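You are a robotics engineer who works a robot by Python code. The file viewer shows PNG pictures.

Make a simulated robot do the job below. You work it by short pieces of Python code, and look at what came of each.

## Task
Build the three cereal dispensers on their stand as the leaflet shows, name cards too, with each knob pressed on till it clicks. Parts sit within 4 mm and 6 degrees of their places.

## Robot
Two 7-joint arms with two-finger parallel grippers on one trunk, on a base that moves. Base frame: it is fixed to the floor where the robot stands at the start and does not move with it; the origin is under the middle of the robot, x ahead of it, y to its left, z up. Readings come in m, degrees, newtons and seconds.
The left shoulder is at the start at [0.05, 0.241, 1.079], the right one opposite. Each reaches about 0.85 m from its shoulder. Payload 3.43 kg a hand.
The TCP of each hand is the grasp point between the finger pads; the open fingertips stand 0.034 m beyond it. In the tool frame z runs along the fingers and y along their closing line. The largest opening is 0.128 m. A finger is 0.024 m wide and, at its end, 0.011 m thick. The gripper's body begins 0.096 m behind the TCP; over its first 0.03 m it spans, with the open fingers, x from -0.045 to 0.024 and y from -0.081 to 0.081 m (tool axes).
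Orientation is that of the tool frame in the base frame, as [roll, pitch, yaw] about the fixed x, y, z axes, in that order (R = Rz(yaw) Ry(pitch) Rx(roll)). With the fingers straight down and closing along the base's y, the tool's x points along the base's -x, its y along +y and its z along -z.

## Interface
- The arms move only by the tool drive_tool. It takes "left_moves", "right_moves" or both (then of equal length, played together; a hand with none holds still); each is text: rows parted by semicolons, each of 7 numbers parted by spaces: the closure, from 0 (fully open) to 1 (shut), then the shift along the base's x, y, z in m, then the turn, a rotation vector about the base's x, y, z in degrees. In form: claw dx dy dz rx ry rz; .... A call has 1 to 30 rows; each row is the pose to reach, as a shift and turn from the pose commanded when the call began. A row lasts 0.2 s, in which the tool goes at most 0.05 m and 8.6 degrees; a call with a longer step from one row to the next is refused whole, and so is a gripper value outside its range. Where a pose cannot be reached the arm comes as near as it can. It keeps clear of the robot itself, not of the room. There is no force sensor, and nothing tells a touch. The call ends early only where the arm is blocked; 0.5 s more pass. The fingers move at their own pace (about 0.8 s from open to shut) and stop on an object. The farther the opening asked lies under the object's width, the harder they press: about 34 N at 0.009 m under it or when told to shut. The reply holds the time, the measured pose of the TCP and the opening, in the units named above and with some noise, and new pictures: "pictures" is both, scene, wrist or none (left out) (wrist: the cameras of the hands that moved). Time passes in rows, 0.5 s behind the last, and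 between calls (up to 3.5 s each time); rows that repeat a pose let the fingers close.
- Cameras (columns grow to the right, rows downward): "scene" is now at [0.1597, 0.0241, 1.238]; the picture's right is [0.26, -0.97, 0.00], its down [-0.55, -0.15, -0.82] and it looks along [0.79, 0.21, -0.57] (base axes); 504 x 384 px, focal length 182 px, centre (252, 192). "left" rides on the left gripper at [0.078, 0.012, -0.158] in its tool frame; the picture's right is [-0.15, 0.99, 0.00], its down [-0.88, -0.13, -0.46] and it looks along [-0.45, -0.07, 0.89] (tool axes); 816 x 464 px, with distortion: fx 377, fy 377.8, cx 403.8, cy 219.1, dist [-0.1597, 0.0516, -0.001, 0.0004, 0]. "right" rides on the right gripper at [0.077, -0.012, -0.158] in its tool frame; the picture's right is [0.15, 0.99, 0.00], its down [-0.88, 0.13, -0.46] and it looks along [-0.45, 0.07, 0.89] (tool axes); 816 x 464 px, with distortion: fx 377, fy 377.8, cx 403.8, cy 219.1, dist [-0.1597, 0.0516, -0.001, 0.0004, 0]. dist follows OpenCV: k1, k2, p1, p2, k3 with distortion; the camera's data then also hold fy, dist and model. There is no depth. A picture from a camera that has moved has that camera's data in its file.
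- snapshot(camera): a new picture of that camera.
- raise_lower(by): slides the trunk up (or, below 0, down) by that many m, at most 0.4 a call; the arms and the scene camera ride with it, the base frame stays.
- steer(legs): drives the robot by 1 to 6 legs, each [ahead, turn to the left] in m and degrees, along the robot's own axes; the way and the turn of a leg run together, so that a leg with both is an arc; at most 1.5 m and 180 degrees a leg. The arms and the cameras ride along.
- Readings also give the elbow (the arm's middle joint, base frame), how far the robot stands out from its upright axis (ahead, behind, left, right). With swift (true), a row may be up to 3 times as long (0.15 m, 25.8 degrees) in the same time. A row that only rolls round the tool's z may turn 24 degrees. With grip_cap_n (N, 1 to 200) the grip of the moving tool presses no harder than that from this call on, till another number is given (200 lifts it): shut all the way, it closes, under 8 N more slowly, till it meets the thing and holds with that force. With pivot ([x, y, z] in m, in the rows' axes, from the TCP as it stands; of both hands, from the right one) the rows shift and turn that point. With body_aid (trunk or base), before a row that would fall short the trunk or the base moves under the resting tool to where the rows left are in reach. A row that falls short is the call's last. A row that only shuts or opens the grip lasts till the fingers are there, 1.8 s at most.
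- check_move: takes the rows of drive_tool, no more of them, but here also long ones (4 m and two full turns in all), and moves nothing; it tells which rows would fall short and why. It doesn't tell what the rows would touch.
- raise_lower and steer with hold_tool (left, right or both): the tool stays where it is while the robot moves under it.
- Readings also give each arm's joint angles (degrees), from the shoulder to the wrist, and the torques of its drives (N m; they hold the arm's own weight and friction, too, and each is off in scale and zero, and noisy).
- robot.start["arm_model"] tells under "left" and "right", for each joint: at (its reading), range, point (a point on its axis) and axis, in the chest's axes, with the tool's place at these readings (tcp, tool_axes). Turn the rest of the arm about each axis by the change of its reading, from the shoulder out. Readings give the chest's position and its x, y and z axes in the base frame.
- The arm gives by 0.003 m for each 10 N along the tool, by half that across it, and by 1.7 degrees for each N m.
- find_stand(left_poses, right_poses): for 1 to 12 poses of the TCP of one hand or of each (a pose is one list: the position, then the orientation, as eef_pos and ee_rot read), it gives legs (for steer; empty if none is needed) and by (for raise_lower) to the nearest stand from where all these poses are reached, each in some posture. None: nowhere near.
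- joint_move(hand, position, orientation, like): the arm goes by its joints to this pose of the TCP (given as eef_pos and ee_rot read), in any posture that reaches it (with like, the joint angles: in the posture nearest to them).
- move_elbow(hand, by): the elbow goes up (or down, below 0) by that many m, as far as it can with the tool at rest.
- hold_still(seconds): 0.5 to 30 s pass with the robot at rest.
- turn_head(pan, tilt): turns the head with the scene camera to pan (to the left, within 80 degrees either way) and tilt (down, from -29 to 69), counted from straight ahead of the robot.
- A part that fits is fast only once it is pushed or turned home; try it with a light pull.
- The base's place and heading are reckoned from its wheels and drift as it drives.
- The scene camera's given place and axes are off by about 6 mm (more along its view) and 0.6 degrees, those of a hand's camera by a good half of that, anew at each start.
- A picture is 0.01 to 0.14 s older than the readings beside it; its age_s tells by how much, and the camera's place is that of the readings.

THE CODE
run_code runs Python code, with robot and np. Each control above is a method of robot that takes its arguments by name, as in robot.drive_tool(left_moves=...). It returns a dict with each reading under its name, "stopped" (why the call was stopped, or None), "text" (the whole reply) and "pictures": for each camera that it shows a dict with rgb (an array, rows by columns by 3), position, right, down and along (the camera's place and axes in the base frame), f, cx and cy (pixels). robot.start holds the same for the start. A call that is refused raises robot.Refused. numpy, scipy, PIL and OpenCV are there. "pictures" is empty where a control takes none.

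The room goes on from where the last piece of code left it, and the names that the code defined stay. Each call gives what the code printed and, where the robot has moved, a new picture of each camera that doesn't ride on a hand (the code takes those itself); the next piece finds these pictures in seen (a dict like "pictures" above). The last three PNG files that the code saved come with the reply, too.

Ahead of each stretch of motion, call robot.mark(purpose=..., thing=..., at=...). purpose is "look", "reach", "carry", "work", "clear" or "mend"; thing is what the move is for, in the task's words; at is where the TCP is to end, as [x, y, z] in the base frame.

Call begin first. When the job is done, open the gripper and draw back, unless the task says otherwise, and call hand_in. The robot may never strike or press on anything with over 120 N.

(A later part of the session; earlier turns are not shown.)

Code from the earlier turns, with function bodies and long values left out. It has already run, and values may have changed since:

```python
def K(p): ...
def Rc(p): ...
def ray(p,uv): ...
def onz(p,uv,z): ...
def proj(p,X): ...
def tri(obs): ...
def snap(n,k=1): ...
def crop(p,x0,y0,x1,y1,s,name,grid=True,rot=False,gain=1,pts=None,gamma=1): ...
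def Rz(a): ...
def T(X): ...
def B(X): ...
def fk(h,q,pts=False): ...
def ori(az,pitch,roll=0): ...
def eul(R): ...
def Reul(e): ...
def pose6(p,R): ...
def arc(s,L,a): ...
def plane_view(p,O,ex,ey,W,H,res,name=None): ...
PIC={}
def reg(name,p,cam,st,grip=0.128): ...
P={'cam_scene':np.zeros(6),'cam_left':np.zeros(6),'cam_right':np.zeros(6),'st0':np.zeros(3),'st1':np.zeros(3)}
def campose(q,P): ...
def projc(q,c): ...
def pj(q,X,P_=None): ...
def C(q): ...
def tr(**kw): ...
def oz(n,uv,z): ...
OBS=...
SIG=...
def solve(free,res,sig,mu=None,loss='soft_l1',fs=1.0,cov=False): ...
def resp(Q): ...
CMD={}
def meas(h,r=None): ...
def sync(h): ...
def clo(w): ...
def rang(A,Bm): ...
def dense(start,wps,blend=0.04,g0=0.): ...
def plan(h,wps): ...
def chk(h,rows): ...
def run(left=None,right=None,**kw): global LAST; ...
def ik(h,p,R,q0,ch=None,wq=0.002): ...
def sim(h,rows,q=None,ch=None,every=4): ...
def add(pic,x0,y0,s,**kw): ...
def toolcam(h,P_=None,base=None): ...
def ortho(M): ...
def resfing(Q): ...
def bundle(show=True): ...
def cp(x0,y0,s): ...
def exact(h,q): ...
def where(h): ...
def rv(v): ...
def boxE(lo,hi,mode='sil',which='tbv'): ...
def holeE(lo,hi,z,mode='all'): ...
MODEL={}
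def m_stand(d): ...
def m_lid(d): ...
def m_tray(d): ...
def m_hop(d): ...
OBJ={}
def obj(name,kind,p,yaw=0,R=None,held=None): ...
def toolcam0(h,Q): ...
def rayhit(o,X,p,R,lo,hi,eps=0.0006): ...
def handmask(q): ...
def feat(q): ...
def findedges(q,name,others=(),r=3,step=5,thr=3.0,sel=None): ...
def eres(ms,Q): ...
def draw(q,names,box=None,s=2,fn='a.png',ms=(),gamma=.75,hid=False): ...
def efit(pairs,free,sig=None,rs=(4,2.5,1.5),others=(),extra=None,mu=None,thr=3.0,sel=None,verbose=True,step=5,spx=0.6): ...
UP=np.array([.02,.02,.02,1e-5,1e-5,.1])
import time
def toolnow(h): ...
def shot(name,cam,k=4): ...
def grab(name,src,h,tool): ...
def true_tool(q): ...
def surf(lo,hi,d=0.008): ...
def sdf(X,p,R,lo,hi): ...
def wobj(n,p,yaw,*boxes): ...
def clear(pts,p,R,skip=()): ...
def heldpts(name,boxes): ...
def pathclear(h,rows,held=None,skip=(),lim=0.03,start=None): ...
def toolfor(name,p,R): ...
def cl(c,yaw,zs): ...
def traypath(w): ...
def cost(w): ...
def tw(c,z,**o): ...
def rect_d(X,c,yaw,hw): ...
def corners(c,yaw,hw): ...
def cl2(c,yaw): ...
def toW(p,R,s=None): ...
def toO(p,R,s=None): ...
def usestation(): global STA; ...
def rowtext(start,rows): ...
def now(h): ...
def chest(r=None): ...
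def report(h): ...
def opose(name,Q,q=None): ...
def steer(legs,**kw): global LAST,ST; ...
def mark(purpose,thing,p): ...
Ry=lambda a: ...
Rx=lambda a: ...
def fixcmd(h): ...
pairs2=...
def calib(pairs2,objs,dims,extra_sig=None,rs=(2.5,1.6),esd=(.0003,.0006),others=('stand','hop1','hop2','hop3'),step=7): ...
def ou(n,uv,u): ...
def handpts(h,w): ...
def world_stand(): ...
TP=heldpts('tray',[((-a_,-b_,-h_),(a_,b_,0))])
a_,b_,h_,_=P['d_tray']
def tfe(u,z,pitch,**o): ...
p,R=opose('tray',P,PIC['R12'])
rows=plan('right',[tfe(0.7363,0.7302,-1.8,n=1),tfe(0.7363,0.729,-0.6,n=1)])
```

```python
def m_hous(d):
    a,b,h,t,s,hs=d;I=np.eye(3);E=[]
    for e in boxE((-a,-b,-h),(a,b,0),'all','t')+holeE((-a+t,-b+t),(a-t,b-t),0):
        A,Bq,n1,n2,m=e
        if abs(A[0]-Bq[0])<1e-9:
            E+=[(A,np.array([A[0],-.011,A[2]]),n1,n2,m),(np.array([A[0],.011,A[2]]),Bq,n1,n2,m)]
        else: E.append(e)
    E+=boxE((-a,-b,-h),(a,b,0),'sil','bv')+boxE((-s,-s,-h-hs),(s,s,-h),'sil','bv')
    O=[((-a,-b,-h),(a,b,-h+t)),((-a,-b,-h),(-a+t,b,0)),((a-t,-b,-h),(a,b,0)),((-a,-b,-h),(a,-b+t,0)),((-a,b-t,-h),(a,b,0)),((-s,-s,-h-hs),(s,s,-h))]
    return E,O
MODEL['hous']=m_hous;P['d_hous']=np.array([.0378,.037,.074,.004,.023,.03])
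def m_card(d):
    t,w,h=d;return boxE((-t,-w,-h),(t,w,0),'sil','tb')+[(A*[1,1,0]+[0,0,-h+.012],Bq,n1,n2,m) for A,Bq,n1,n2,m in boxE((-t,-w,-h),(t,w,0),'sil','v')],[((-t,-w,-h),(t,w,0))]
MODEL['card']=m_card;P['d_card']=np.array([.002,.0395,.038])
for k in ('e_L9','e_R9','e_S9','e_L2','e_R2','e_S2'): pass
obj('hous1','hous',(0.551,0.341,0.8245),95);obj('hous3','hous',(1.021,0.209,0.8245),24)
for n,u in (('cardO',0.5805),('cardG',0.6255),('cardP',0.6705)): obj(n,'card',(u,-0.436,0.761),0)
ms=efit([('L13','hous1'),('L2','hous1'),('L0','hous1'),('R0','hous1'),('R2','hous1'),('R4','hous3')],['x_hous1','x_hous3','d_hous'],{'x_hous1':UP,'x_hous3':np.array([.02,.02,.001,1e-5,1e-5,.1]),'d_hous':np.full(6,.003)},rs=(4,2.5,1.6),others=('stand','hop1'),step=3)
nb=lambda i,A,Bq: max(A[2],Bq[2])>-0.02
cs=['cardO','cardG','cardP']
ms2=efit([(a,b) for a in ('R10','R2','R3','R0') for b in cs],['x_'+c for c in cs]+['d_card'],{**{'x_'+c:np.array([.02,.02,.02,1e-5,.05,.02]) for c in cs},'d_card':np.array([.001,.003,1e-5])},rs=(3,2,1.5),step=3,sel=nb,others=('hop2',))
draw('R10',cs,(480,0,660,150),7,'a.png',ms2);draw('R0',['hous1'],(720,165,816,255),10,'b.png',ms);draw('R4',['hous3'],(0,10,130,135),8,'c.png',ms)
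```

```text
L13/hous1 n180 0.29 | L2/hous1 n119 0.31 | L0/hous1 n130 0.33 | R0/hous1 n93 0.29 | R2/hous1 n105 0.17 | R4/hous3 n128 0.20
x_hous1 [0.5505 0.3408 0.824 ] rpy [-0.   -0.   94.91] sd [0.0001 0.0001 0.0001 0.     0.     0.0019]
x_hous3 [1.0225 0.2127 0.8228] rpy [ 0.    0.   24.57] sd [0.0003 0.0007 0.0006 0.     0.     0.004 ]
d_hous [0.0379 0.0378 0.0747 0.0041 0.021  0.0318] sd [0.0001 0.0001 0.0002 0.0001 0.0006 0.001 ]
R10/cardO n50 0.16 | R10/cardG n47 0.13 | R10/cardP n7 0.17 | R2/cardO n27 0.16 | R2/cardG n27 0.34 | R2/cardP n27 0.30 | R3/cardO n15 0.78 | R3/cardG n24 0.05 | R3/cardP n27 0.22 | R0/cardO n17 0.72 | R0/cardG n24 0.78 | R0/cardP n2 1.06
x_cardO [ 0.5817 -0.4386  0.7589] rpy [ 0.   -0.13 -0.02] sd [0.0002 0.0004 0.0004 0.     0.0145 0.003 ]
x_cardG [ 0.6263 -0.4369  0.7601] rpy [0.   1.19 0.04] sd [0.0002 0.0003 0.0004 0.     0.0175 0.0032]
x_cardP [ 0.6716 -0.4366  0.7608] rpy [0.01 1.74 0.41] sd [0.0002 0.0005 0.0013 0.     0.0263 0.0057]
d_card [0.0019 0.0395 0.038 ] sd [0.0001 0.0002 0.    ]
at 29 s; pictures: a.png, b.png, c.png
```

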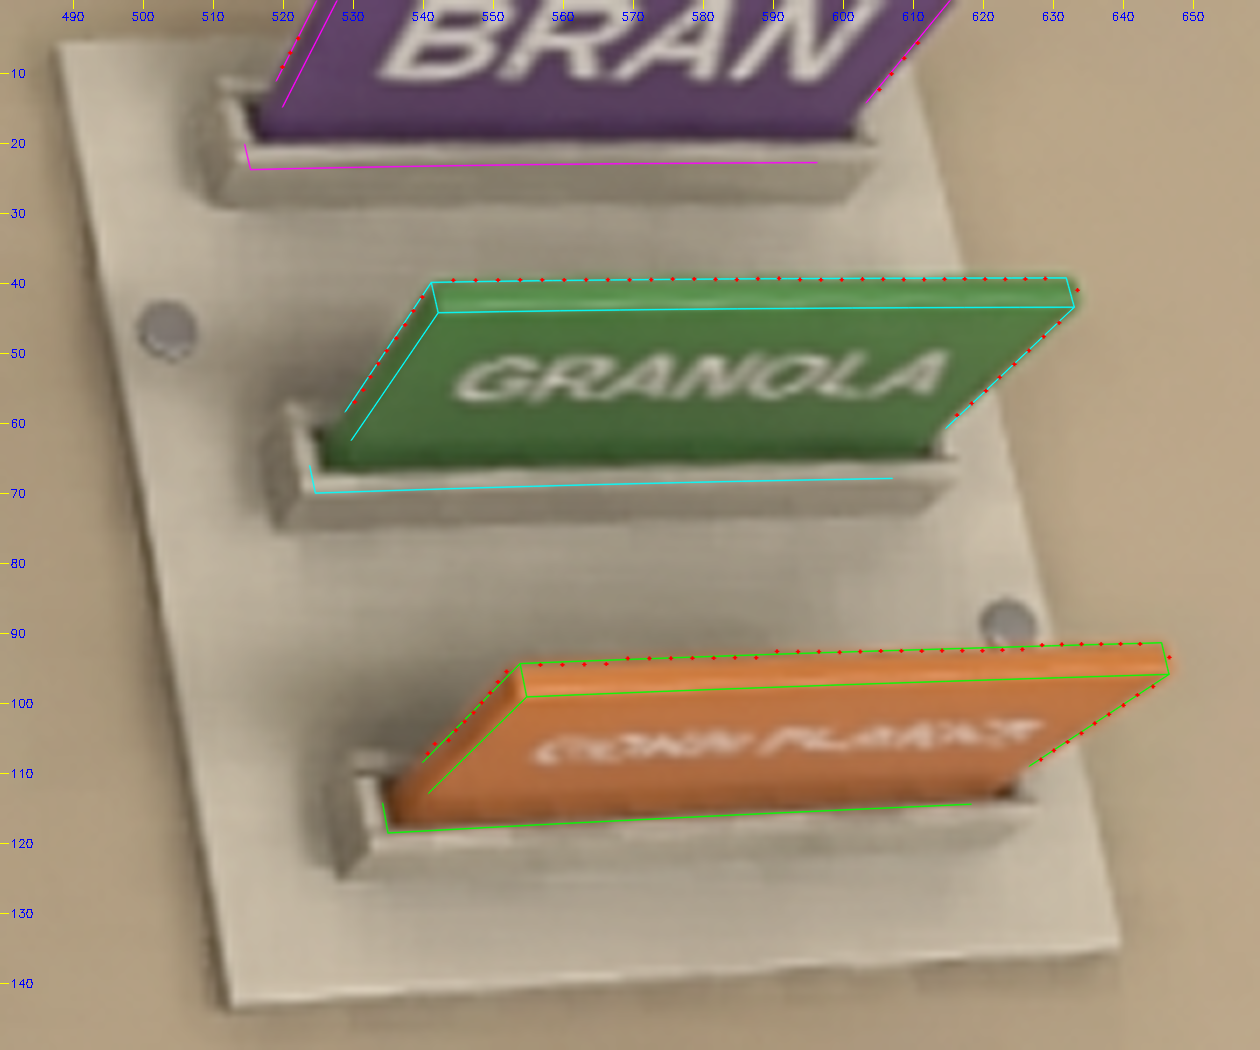

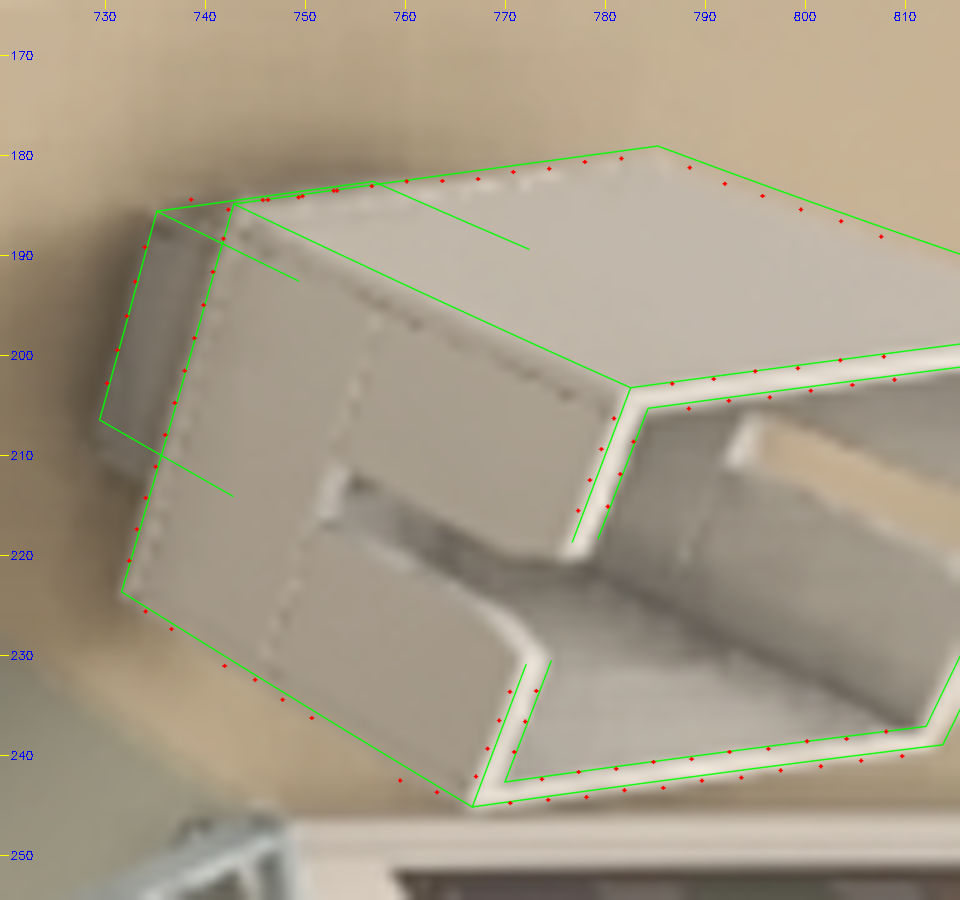

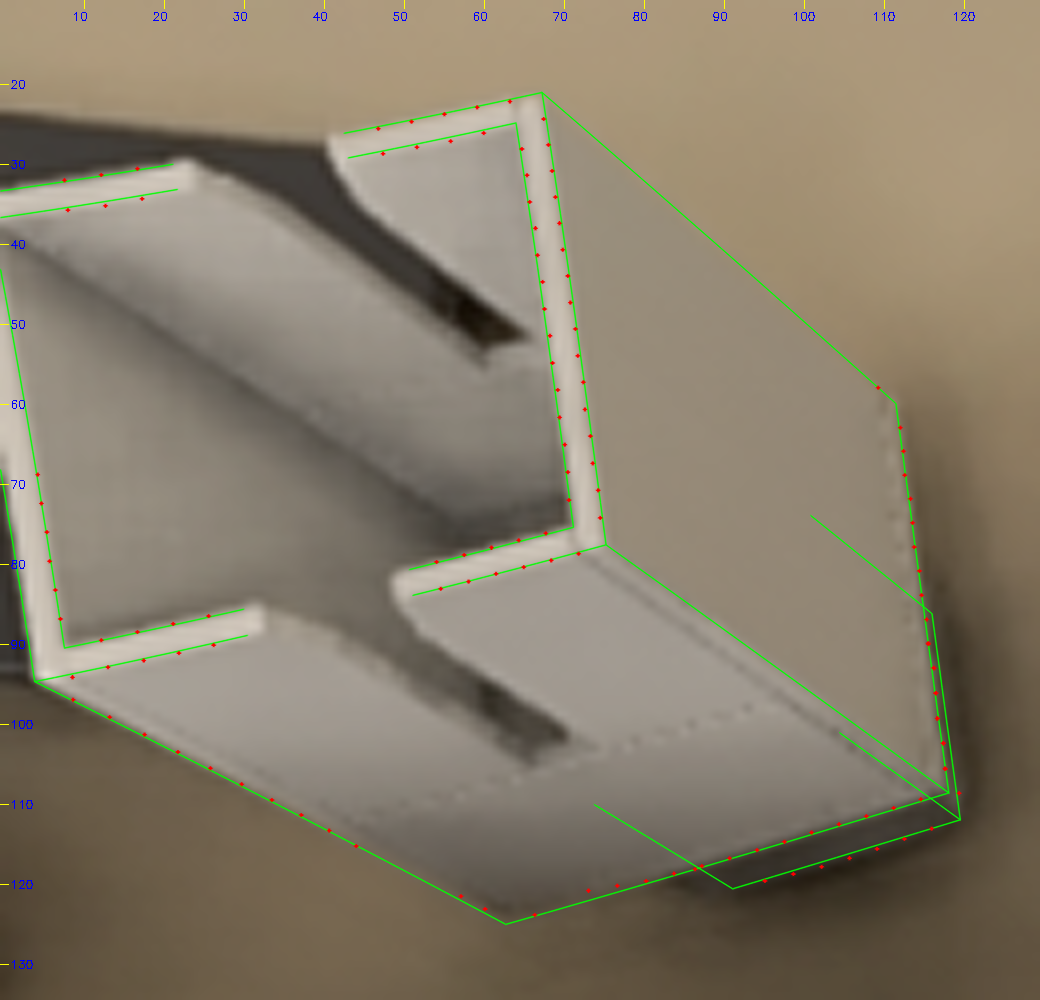

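```python
fixcmd('left')
for n in ('hous1','hous3'): wobj(n,P['x_'+n][:3],np.degrees(P['x_'+n][5]),((-.038,-.038,-.075),(.038,.038,0)),((-.023,-.023,-.105),(.023,.023,-.075)))
for n in ('cardO','cardG','cardP'): wobj(n,P['x_'+n][:3],0,((-.002,-.0395,-.038),(.002,.0395,0)))
wobj('rack',(0.6263,-0.437,0.722),0,((-.065,-.06,-.003),(.065,.06,0)),*[((k*.045-.006,-.045,0),(k*.045+.006,.045,.011)) for k in (-1,0,1)])
wobj('pad1',(0.56,0.548,0.749),-8,((-.055,-.034,-.029),(.05,.034,.03)))
p,R=CMD['right']
rr=plan('right',[(p-0.035*R[:,2],R,dict(v=.02,b=.8)),((0.655,-0.10,0.90),ori(0,57),dict(g=clo(0.05)))])
pathclear('right',rr)
ll=plan('left',[((0.50,0.32,1.03),ori(135,90),dict(g=clo(0.115)))])
print(len(rr),len(ll))
mark('clear','drip tray',(0.655,-0.10,0.90))
run(right=rr,left=ll)
shot('R14','right',6);shot('L14','left',6);shot('S14','scene',6)
obj('trayS','tray',(0.796,0.095,0.748),0)
ms=efit([('R14','trayS'),('L13','trayS'),('S14','trayS')],['x_trayS'],{'x_trayS':np.array([.005,.005,.005,.03,.03,.03])},rs=(3,2,1.5),others=('stand',))
draw('R14',['stand','trayS'],fn='a.png',ms=ms);crop(PIC['R14'],150,60,480,290,4.5,'b.png',gamma=.6);draw('L14',['stand','hous1'],fn='c.png')
```

```text
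clear: fing-stand 6mm@0, fing-standbase 16mm@0, fing-table 23mm@0, body-stand 29mm@0
5 6
left at [0.4977 0.3187 1.0285] err mm [-2.3 -1.3 -1.5] deg [-0.29  0.06 -0.05] w 0.1201 
   q [120.6, 48.9, -96.8, 98.7, 112.7, -102.8, 4.8] tq [12.03, -2.45, 5.38, -0.84, -0.08, -0.13, -0.2] elbow [0.2975 0.53   1.192 ] chest z 1.0798 stopped: None
right at [ 0.6546 -0.0993  0.9024] err mm [-0.4  0.7  2.4] deg [-0.16 -0.1   0.07] w 0.0507 
   q [108.5, 38.8, -110.2, 103.2, -109.7, 65.7, 72.1] tq [11.3, -0.76, 5.63, -1.62, -0.47, -0.12, 0.17] elbow [ 0.3742 -0.3506  1.1547] chest z 1.0798 stopped: None
R14/trayS n73 0.14 | L13/trayS n33 0.74 | S14/trayS n36 0.23
x_trayS [0.796  0.0964 0.7485] rpy [ 0.15 -0.91  0.12] sd [0.0003 0.0005 0.0012 0.0054 0.0193 0.0019]
at 31 s; pictures: scene, a.png, b.png, c.png
```

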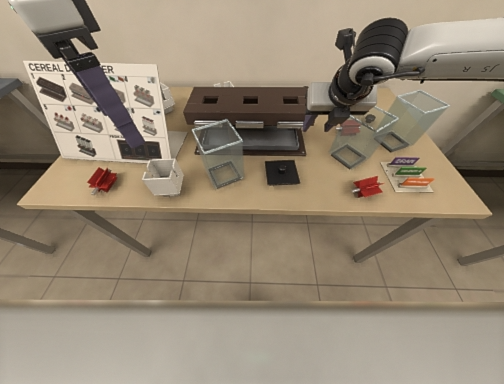

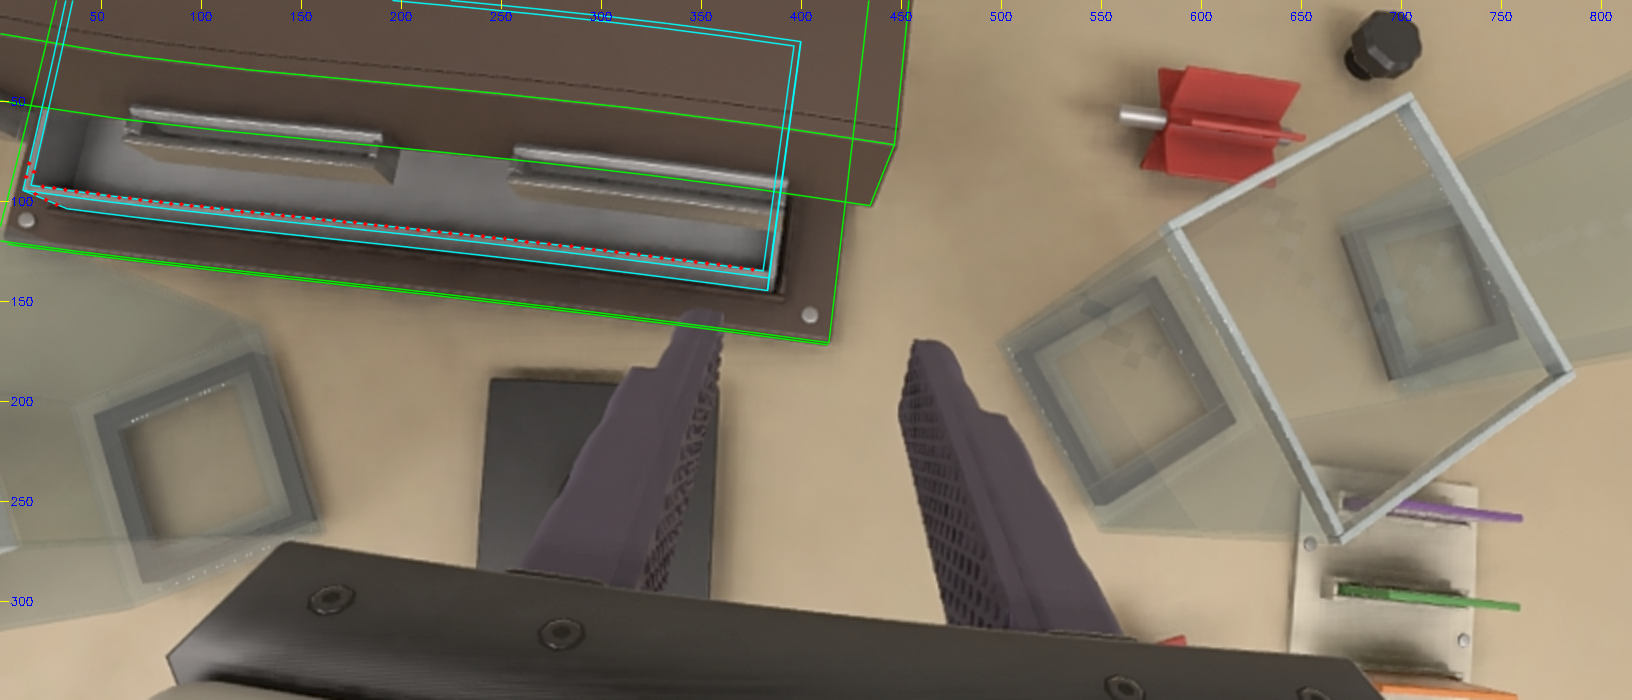

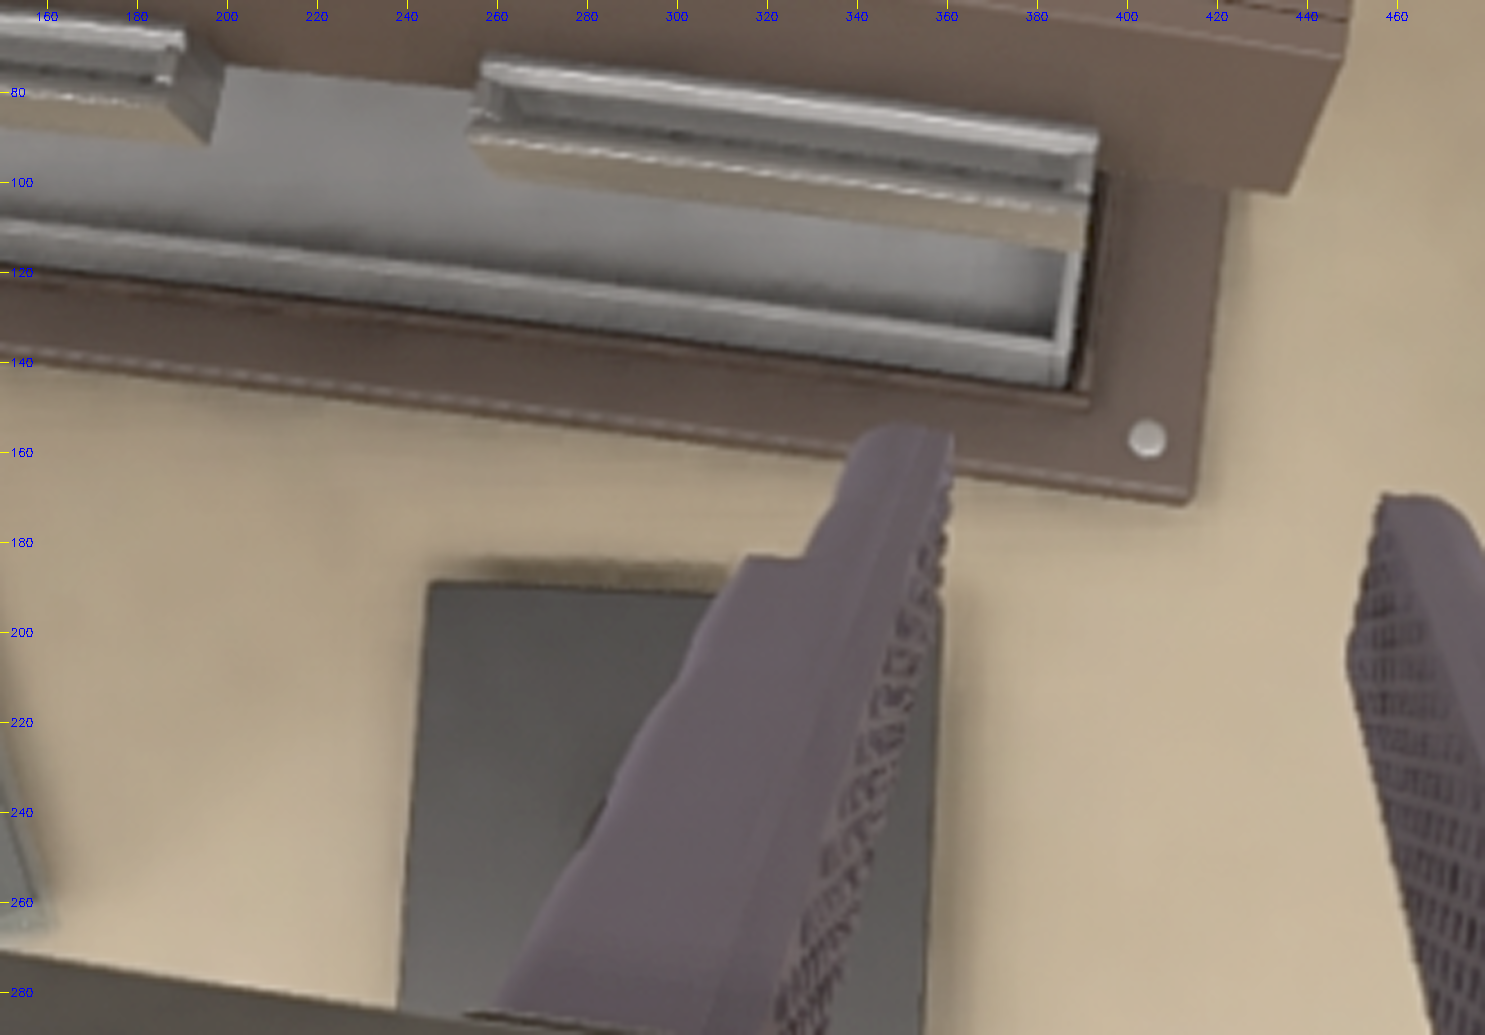

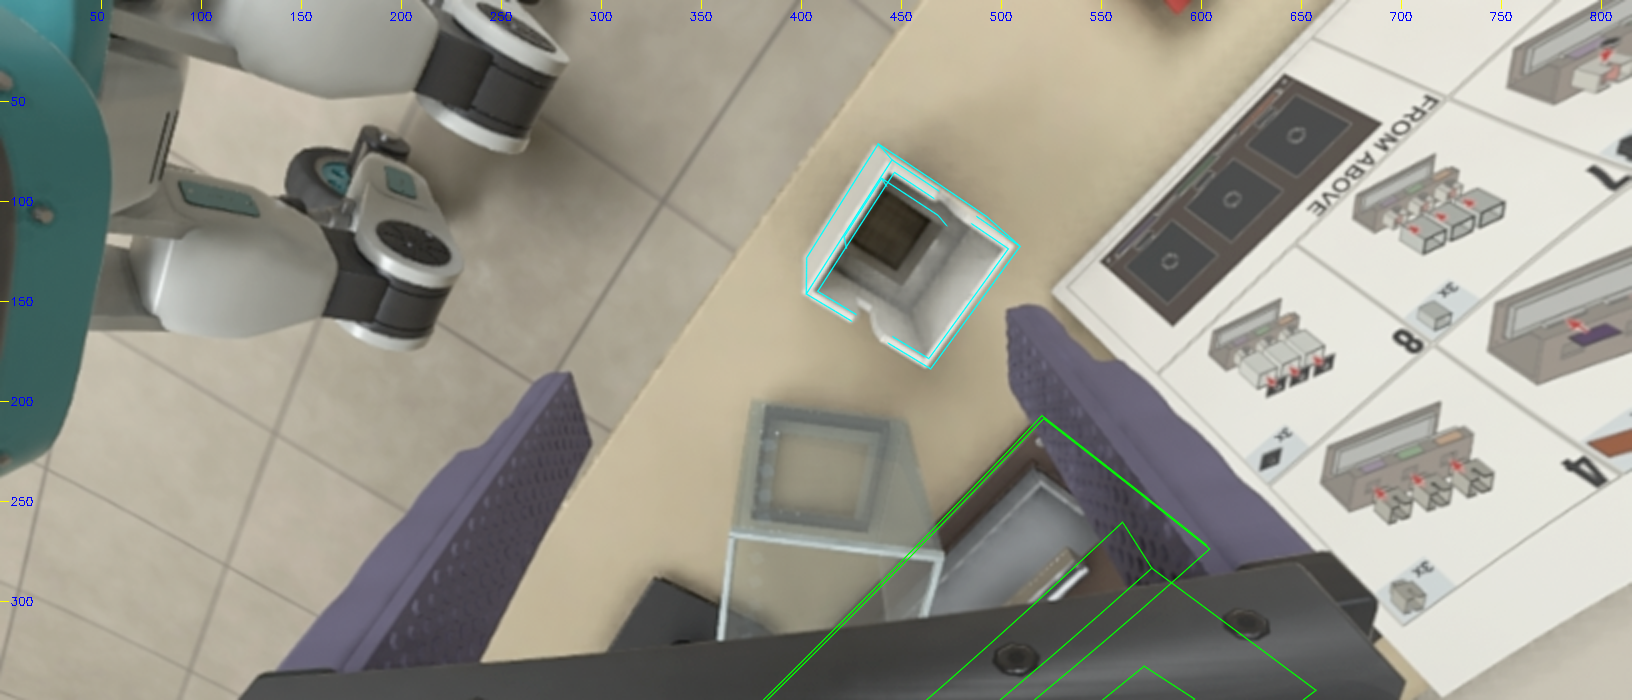

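```python
OBJ['tray']['held']='right'
wobj('trayS',(0.796,0.096,0.748),0,((-.06,-.18,-.021),(.06,.18,0)))
RC=ori(0,75)
rr=plan('right',[((0.60,-0.20,0.965),ori(0,63),dict(g=clo(.07))),((0.55,-0.42,0.93),ori(0,73),dict(g=clo(.1))),((0.555,-0.4386,0.83),RC,dict(g=clo(0.1),v=.035))])
pathclear('right',rr)
RH1=ori(94.9,90)
ll=plan('left',[((0.5505,0.3408,0.905),RH1,dict(g=clo(0.105),n=len(rr)-2))])
pathclear('left',ll);print(len(rr),len(ll))
mark('reach','orange name card',(0.566,-0.4386,0.773))
run(right=rr,left=ll)
shot('R15','right',6);shot('L15','left',6)
draw('R15',['cardO','cardG','cardP'],fn='a.png');draw('L15',['hous1'],fn='b.png')
im=plane_view(C('L14'),np.array([0.80,0.357,0.987])+[0,0.23,0],(0,-1,0),np.array([-0.147,0,-0.254])/0.2935,0.24,0.3,0.00022,'c.png')
```

```text
clear: 
clear: 
12 10
left at [0.5489 0.3425 0.9031] err mm [-1.6  1.7 -1.9] deg [-0.04  0.24 -0.02] w 0.1053 
   q [104.3, 49.3, -99.9, 94.6, 99.5, -90.4, -41.9] tq [14.28, -1.33, 5.74, 0.41, -0.1, -0.17, -0.13] elbow [0.3192 0.5336 1.1333] chest z 1.0829 stopped: None
right at [ 0.552  -0.4351  0.8322] err mm [-3.   3.5  2.2] deg [-0.15 -0.31 -0.12] w 0.0995 
   q [106.9, 81.3, -113.3, 92.7, -91.5, 68.3, 13.2] tq [7.36, -1.98, 5.85, 0.23, -0.08, -0.15, 0.23] elbow [ 0.2008 -0.4777  1.0958] chest z 1.0829 stopped: None
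at 34 s; pictures: scene, a.png, b.png, c.png
```

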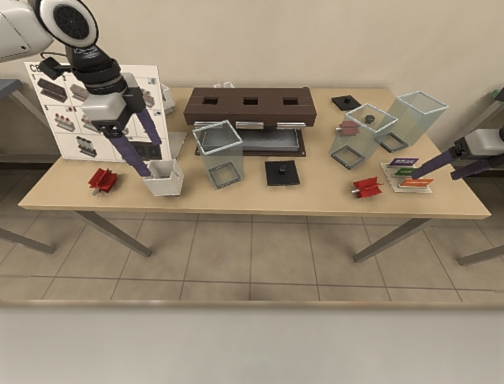

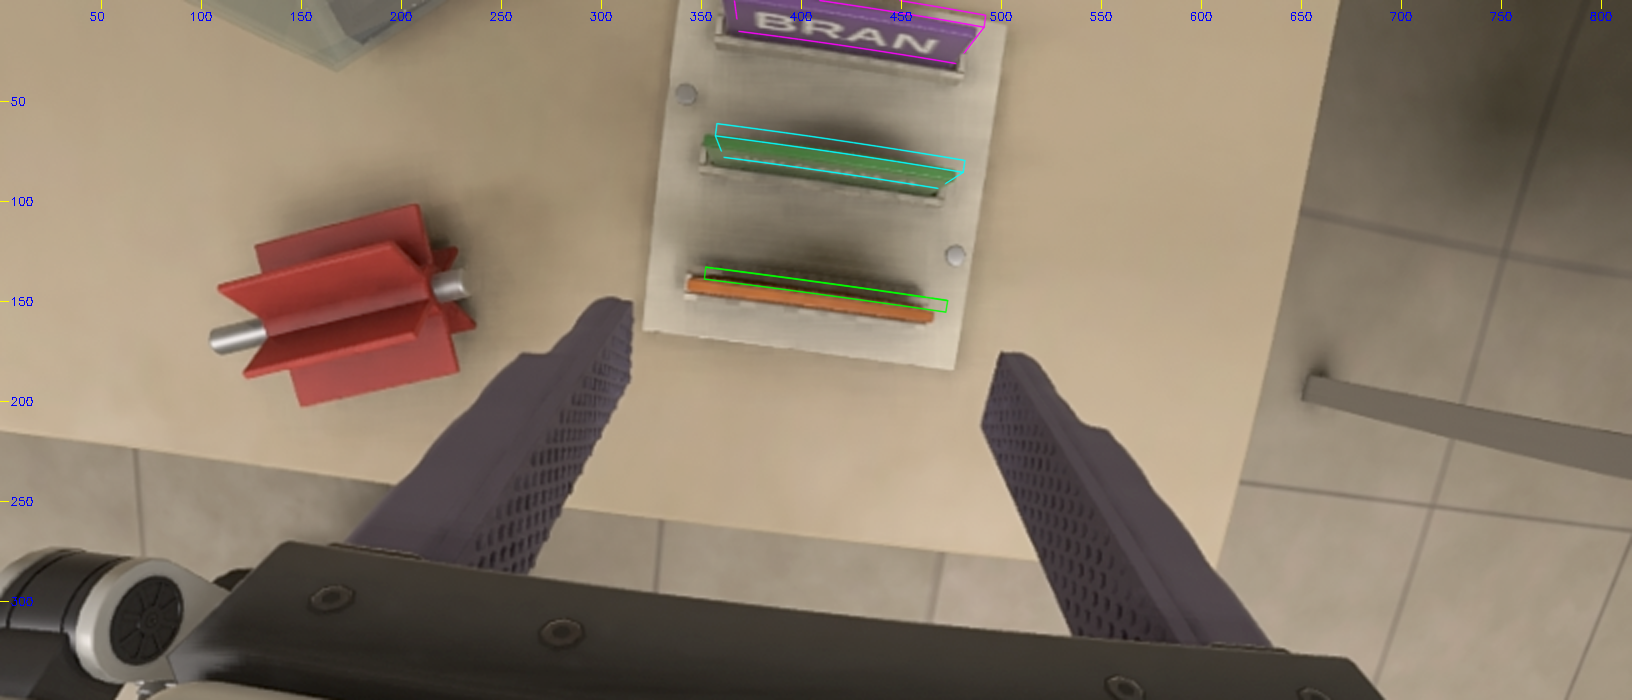

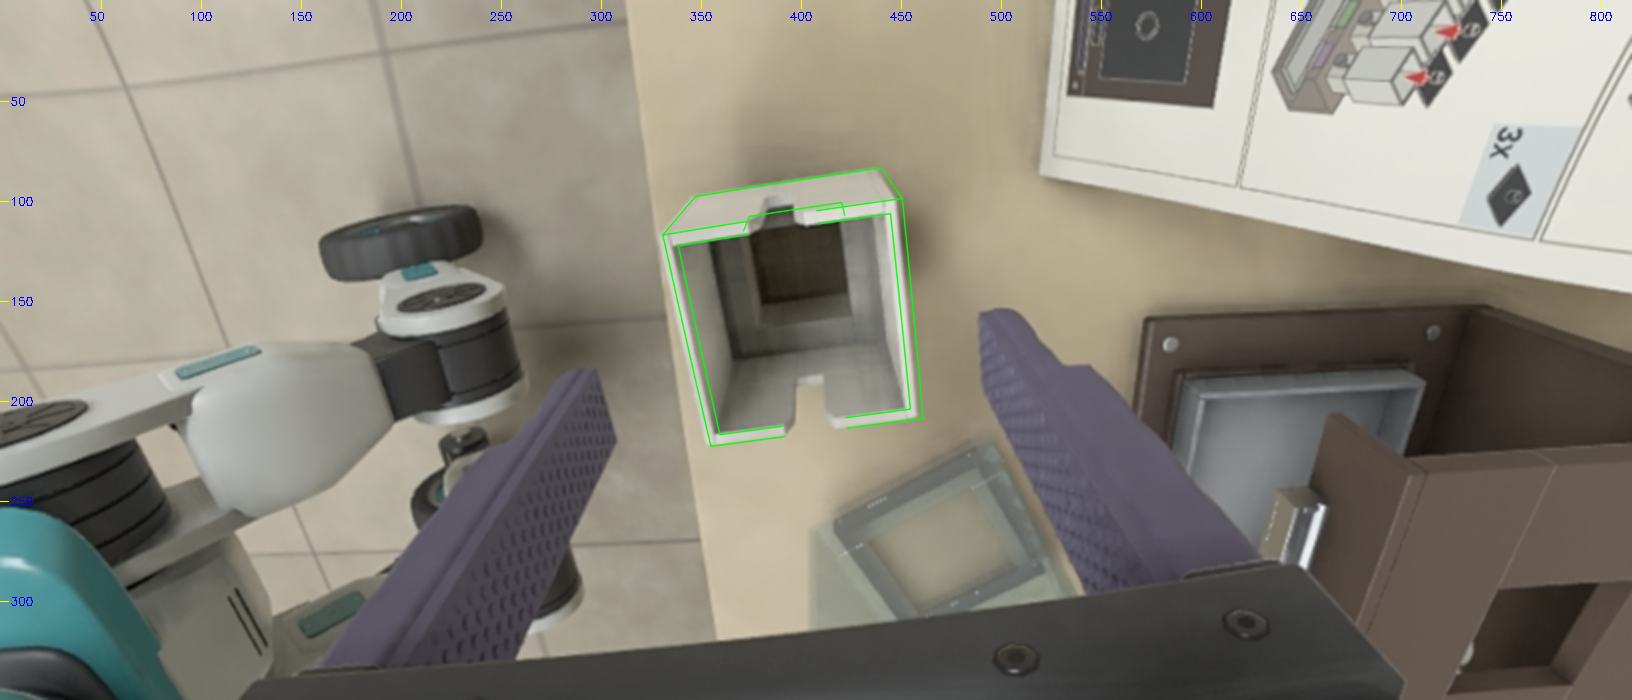

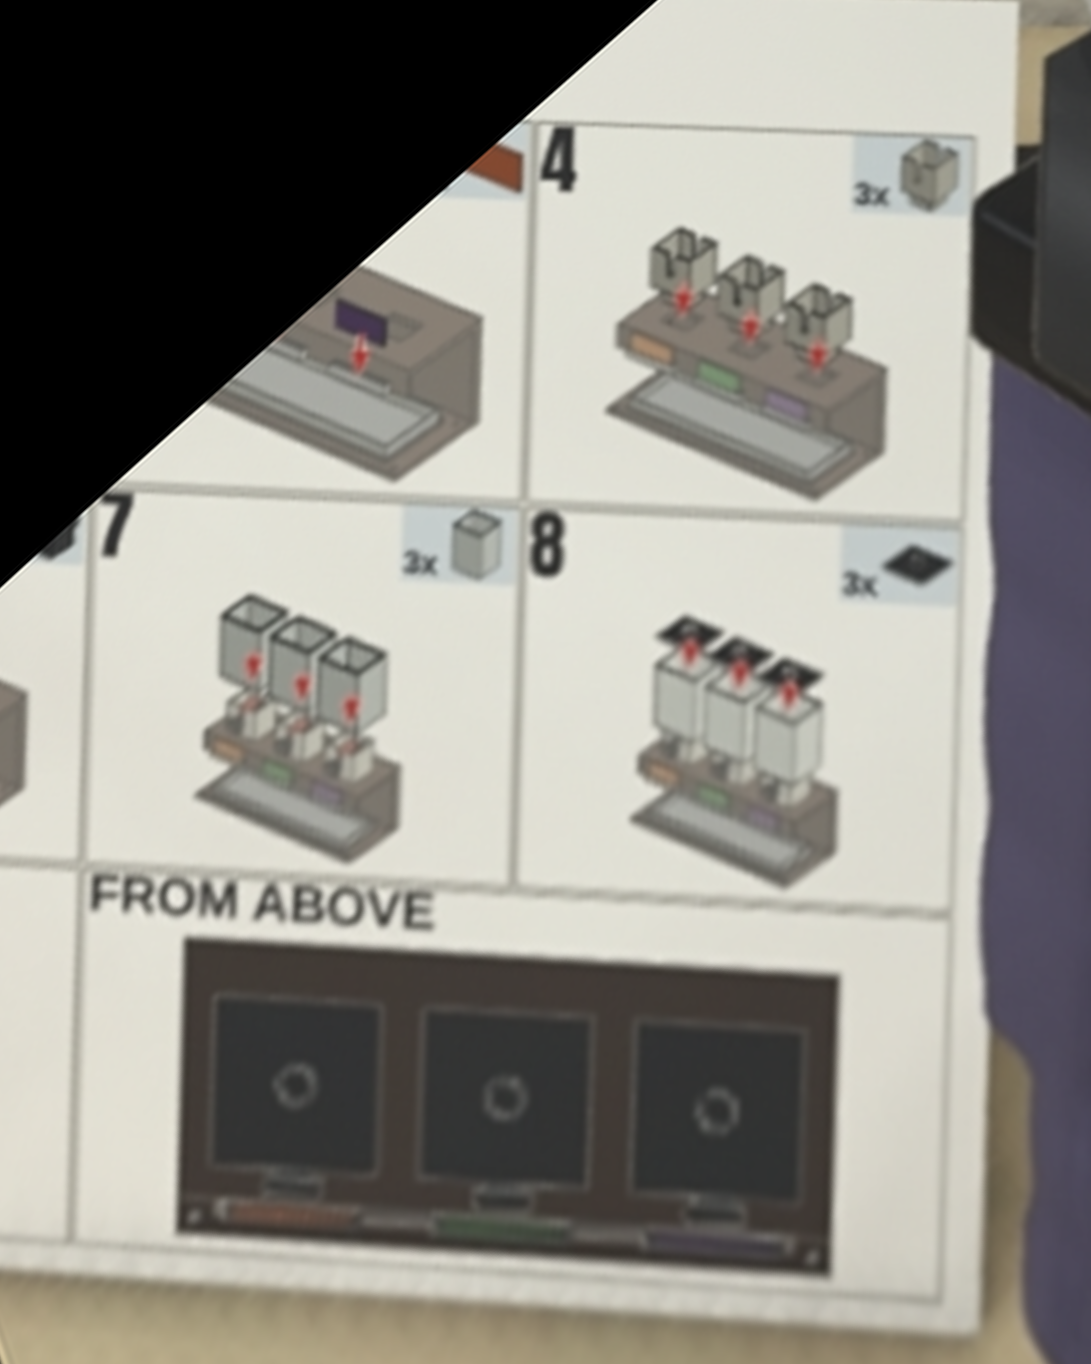

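```python
old=PIC['R15'];print(old['o0'],old['age_s'])
for i in range(3):
    r=robot.snapshot(camera='right');p=r['pictures']['right'];print(T(p['position']),p['age_s'],r['taken'],np.abs(p['rgb'].astype(float)-old['rgb']).mean())
print(r['text'])
shot('R15b','right',6);shot('L15b','left',6);report('right');report('left')
draw('R15b',['cardO','cardG','cardP'],fn='a.png');draw('R14',['cardO','cardG','cardP','hop2','lid1'],fn='b.png')
```

```text
[ 0.5891 -0.4228  1.0053] 0.024
[ 0.5891 -0.4228  1.0053] 0.024  1.836216580741492
[ 0.5891 -0.4228  1.0053] 0.024  0.7111267818909173
[ 0.5891 -0.4228  1.0053] 0.024  5.390180407651567
taken
right at [ 0.552  -0.4351  0.8322] err mm [-3.   3.5  2.2] deg [-0.15 -0.31 -0.12] w 0.0995 
   q [106.9, 81.3, -113.3, 92.7, -91.5, 68.3, 13.2] tq [7.36, -1.98, 5.85, 0.23, -0.08, -0.15, 0.23] elbow [ 0.2008 -0.4777  1.0958] chest z 1.0829 stopped: None
left at [0.5489 0.3425 0.9031] err mm [-1.6  1.7 -1.9] deg [-0.04  0.24 -0.02] w 0.1053 
   q [104.3, 49.3, -99.9, 94.6, 99.5, -90.4, -41.9] tq [14.28, -1.33, 5.74, 0.41, -0.1, -0.17, -0.13] elbow [0.3192 0.5336 1.1333] chest z 1.0829 stopped: None
at 34 s; pictures: a.png, b.png
```

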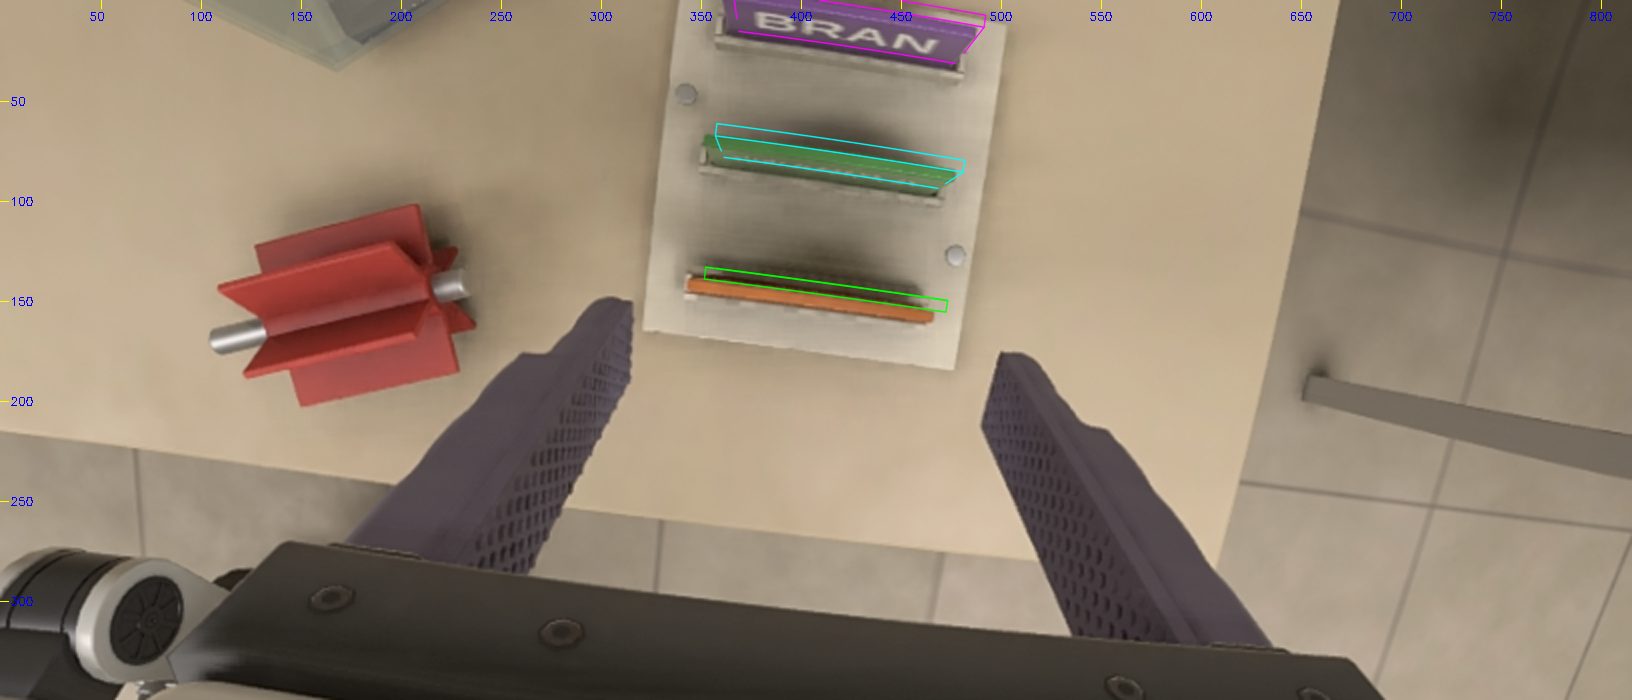

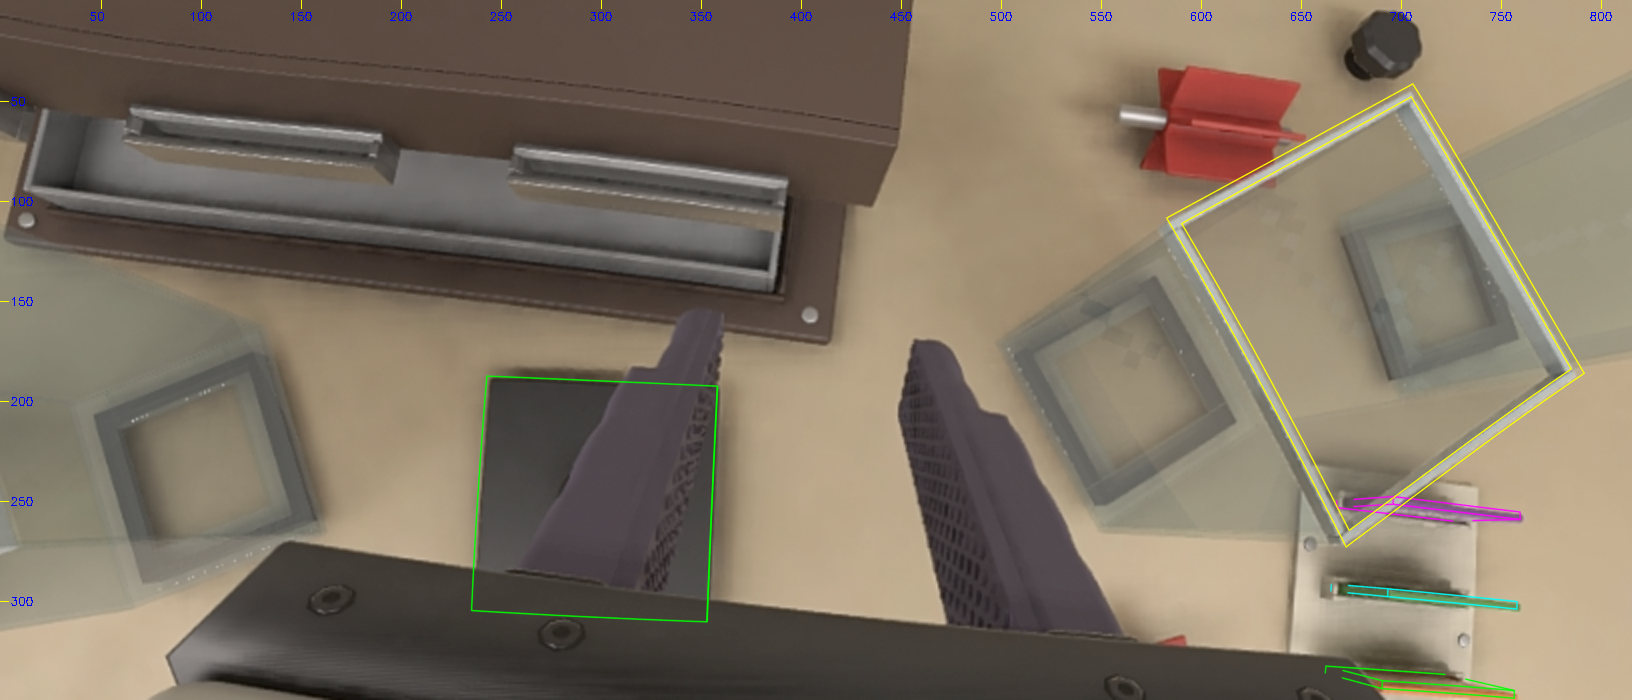

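```python
for c in cs: P['x_'+c]=np.r_[P['x_'+c][:3]+[-0.003,0.0045,0.005],0,0,0]
ms=efit([('R15',c) for c in cs],['x_'+c for c in cs],{'x_'+c:np.array([.005,.005,.001,1e-5,1e-5,.02]) for c in cs},rs=(5,3,2),step=3,sel=nb)
def esig(a,esd): 
    return np.r_[[.001]*3,[.002]*3] if a in POST else np.r_[[esd[0]]*3,[esd[1]]*3]
POST={'R2','L2','S2','R9','L9','S9'}
def calib(pairs2,objs,dims,extra_sig=None,rs=(2.5,1.6),esd=(.0002,.0004),others=('stand','hop1','hop2','hop3'),step=7,cams=('cam_scene','cam_left','cam_right','fing'),sel=None):
    ps=sorted(set(a for a,b in pairs2));es=['e_'+a for a in ps]
    for a in ps: P.setdefault('e_'+a,np.zeros(6));SIG['e_'+a]=esig(a,esd)
    sts=['st%d'%s for s in sorted(set(PIC[a]['st'] for a,b in pairs2)) if s!=1]
    sg={'x_'+k:UP for k in objs};sg.update({'d_'+k:np.full(len(P['d_'+k]),.002) for k in dims});sg.update(extra_sig or {})
    ms=efit(pairs2,list(cams)+sts+['d_'+k for k in dims]+['x_'+k for k in objs]+es,sg,rs=rs,others=others,extra=resfing,step=step,sel=sel)
    print(' '.join('%s %s'%(k,np.round(P[k]*1000,1)) for k in es if np.abs(P[k]/SIG[k]).max()>1.5))
    return ms
_m=m_card
def m_card_top(d):
    E,O=_m(d);return [e for e in E if max(e[0][2],e[1][2])>-0.02],O
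MODEL['card']=m_card_top
pairs3=[(a,b) for a,b in pairs2 if a[0]!='S' or a in('S2','S11')]+[(a,c) for a in ('R2','R3','R10','R14','R15') for c in cs]+[(a,b) for a in ('R12','R13','R14','L14','L15') for b in ('stand','lid1')]+[(a,'hous1') for a in ('L0','L2','L11','L14','L15','R2')]+[(a,'hop2') for a in ('R2','R3','R14')]+[(a,'hop1') for a in ('R2','L2','L11','L14')]+[(a,'hop3') for a in ('R2','R9')]
t=time.time()
ms=calib(pairs3,['stand','lid1','lid2','tray0','hous1','hop1','hop2','hop3']+cs,['stand','lid','tray','card','hous','hop'],{'d_card':np.array([.0005,.003,1e-5]),'d_hop':np.array([.002,1e-5,.001])},rs=(5,2.5,1.6),step=8,others=('stand','hop1','hop2','hop3','trayS'))
print(time.time()-t)
draw('R15',cs,(300,0,540,200),5,'a.png',ms);draw('R10',cs,(480,0,660,150),7,'b.png',ms);draw('L15',['stand','hous1'],fn='c.png',ms=ms)
```

```text
R15/cardO n67 0.31 | R15/cardG n66 0.31 | R15/cardP n30 0.17
x_cardO [ 0.5768 -0.4339  0.7645] rpy [ 0.   -0.    0.24] sd [0.0001 0.0004 0.0009 0.     0.     0.0024]
x_cardG [ 0.622  -0.4333  0.7647] rpy [0.   0.   0.19] sd [0.0001 0.0002 0.0007 0.     0.     0.0032]
x_cardP [ 0.6674 -0.434   0.7669] rpy [-0.    0.    0.94] sd [0.0004 0.0002 0.0008 0.     0.     0.014 ]
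L0/stand n17 0.09 | L0/lid1 n31 0.18 | R0/stand n11 0.18 | R0/lid1 n3 0.14 | S2/stand n85 0.17 | S2/lid1 n18 0.16 | S2/lid2 n10 0.41 | L2/stand n107 0.13 | L2/lid1 n29 0.13 | R2/stand n109 0.14 | R2/lid1 n34 0.11 | R2/tray0 n19 0.21 | R3/stand n51 0.15 | R3/lid1 n11 0.28 | R3/lid2 n4 0.38 | R3/tray0 n71 0.19 | R4/stand n53 0.21 | R4/lid2 n36 0.11 | R4/tray0 n146 0.22 | R5/stand n7 1.78 | R5/lid2 n59 0.11 | R5/tray0 n200 0.17 | R6/stand n2 0.28 | R6/lid2 n78 0.16 | R6/tray0 n171 0.20 | R7/lid2 n78 0.13 | R8/lid2 n60 0.11 | R9/stand n63 0.13 | R9/lid2 n17 0.15 | L9/stand n20 0.11 | L9/lid1 n8 0.05 | R11/stand n109 0.33 | L11/stand n22 0.17 | L11/lid1 n9 0.21 | S11/stand n62 0.18 | S11/lid1 n15 0.21 | R2/cardO n10 0.25 | R2/cardG n10 0.17 | R2/cardP n10 0.33 | R3/cardO n2 0.85 | R3/cardG n9 0.51 | R3/cardP n10 0.50 | R10/cardO n18 0.26 | R10/cardG n18 0.33 | R10/cardP n3 0.36 | R14/cardO n8 0.93 | R14/cardG n12 0.32 | R14/cardP n9 0.55 | R15/cardO n25 0.14 | R15/cardG n25 0.34 | R15/cardP n16 0.27 | R12/stand n106 0.22 | R13/stand n103 0.17 | R14/stand n115 0.12 | R14/lid1 n17 0.21 | L14/stand n7 0.15 | L14/lid1 n9 0.19 | L15/stand n57 0.22 | L0/hous1 n45 0.17 | L2/hous1 n41 0.19 | L11/hous1 n65 0.17 | L14/hous1 n84 0.20 | L15/hous1 n120 0.13 | R2/hous1 n32 0.18 | R2/hop2 n56 0.10 | R3/hop2 n86 0.12 | R14/hop2 n137 0.19 | R2/hop1 n70 0.21 | L2/hop1 n87 0.23 | L11/hop1 n74 0.43 | L14/hop1 n41 0.08 | R2/hop3 n36 0.13 | R9/hop3 n111 0.17
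cam_scene [-0.003   0.0021  0.0023  0.016  -0.0059  0.0014] sd [0.0018 0.0015 0.0012 0.0024 0.0025 0.002 ]
cam_left [ 0.0056 -0.0004 -0.0039 -0.0008  0.0016  0.0048] sd [0.0004 0.0004 0.0005 0.0009 0.0008 0.0008]
cam_right [-0.001   0.0022 -0.0035 -0.0028 -0.0028  0.0062] sd [0.0003 0.0002 0.0005 0.0005 0.0004 0.0006]
fing [0.0113 0.0337 0.0001] sd [0.0002 0.0005 0.0002]
st0 [-0.0043  0.0018  0.0042] sd [0.0005 0.0005 0.0013]
st2 [-0.0032  0.0007  0.0015] sd [0.0003 0.0003 0.0006]
d_stand [0.0762 0.0895 0.2094 0.025  0.1349 0.0443 0.1001 0.1515 0.156 ] sd [0.0002 0.0002 0.0002 0.0001 0.0002 0.0002 0.0002 0.0004 0.0004]
d_lid [0.0537 0.0026] sd [0.0001 0.0004]
d_tray [0.0599 0.1783 0.021  0.0029] sd [0.0001 0.0003 0.0006 0.0001]
d_card [0.0022 0.0395 0.038 ] sd [0.0001 0.0002 0.    ]
d_hous [0.0377 0.0377 0.0757 0.004  0.021  0.0318] sd [0.0001 0.0001 0.0007 0.0001 0.002  0.002 ]
d_hop [0.0529 0.16   0.0031] sd [0.0001 0.     0.    ]
x_stand [0.8148 0.0962 0.8816] rpy [ 0.   -0.    0.02] sd [0.0004 0.0003 0.0005 0.     0.     0.0009]
x_lid1 [ 0.6288 -0.0149  0.7341] rpy [0.   0.   4.69] sd [0.0003 0.0003 0.0007 0.     0.     0.003 ]
x_lid2 [ 1.082  -0.3559  0.7341] rpy [-0.   -0.   16.14] sd [0.0003 0.0003 0.0006 0.     0.     0.0012]
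x_tray0 [ 1.0403 -0.0724  0.7429] rpy [0.  0.  1.8] sd [0.0004 0.0003 0.0007 0.     0.     0.0008]
x_hous1 [0.5503 0.342  0.827 ] rpy [-0.   -0.   94.88] sd [0.0005 0.0004 0.0006 0.     0.     0.002 ]
x_hop1 [0.6171 0.1807 0.8917] rpy [-0.   -0.   28.33] sd [0.0004 0.0003 0.0005 0.     0.     0.0021]
x_hop2 [ 0.7135 -0.2652  0.8918] rpy [ 0.   -0.   35.92] sd [0.0003 0.0003 0.0006 0.     0.     0.0014]
x_hop3 [ 0.7992 -0.4546  0.8921] rpy [-0.   -0.   23.46] sd [0.0004 0.0005 0.0008 0.     0.     0.0021]
x_cardO [ 0.5794 -0.433   0.768 ] rpy [ 0.   -0.    0.27] sd [0.0003 0.0005 0.0007 0.     0.     0.0029]
x_cardG [ 0.6244 -0.4327  0.7676] rpy [0.   0.   0.55] sd [0.0003 0.0004 0.0007 0.     0.     0.0038]
x_cardP [ 0.6684 -0.4325  0.768 ] rpy [0.   0.   1.84] sd [0.0004 0.0004 0.0008 0.     0.     0.0071]
e_L14 [ 0.3 -0.1 -0.2  0.2  0.5  0.1] e_R11 [ 0.3  0.3 -0.6 -0.9 -0.1 -0.6] e_R12 [ 0.5 -0.4 -0.1  0.3  0.3  0.2] e_R14 [-0.7  0.3 -0.1 -0.5 -0.4 -0.2] e_R15 [ 0.2 -0.4 -0.1  0.4  0.2  0. ] e_R2 [ 2.1  0.5  1.5 -1.5 -2.2 -0.3] e_R4 [ 0.2 -0.5 -0.1  1.1  0.2  0.4] e_R5 [ 0.2 -0.5  0.   0.4  0.4  0.5] e_R6 [ 0.2  0.6  0.1 -0.5  0.6 -0.7] e_R8 [-0.3  0.   0.2 -0.1 -0.5 -0. ]
295.59053087234497
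at 34 s; pictures: a.png, b.png, c.png
```

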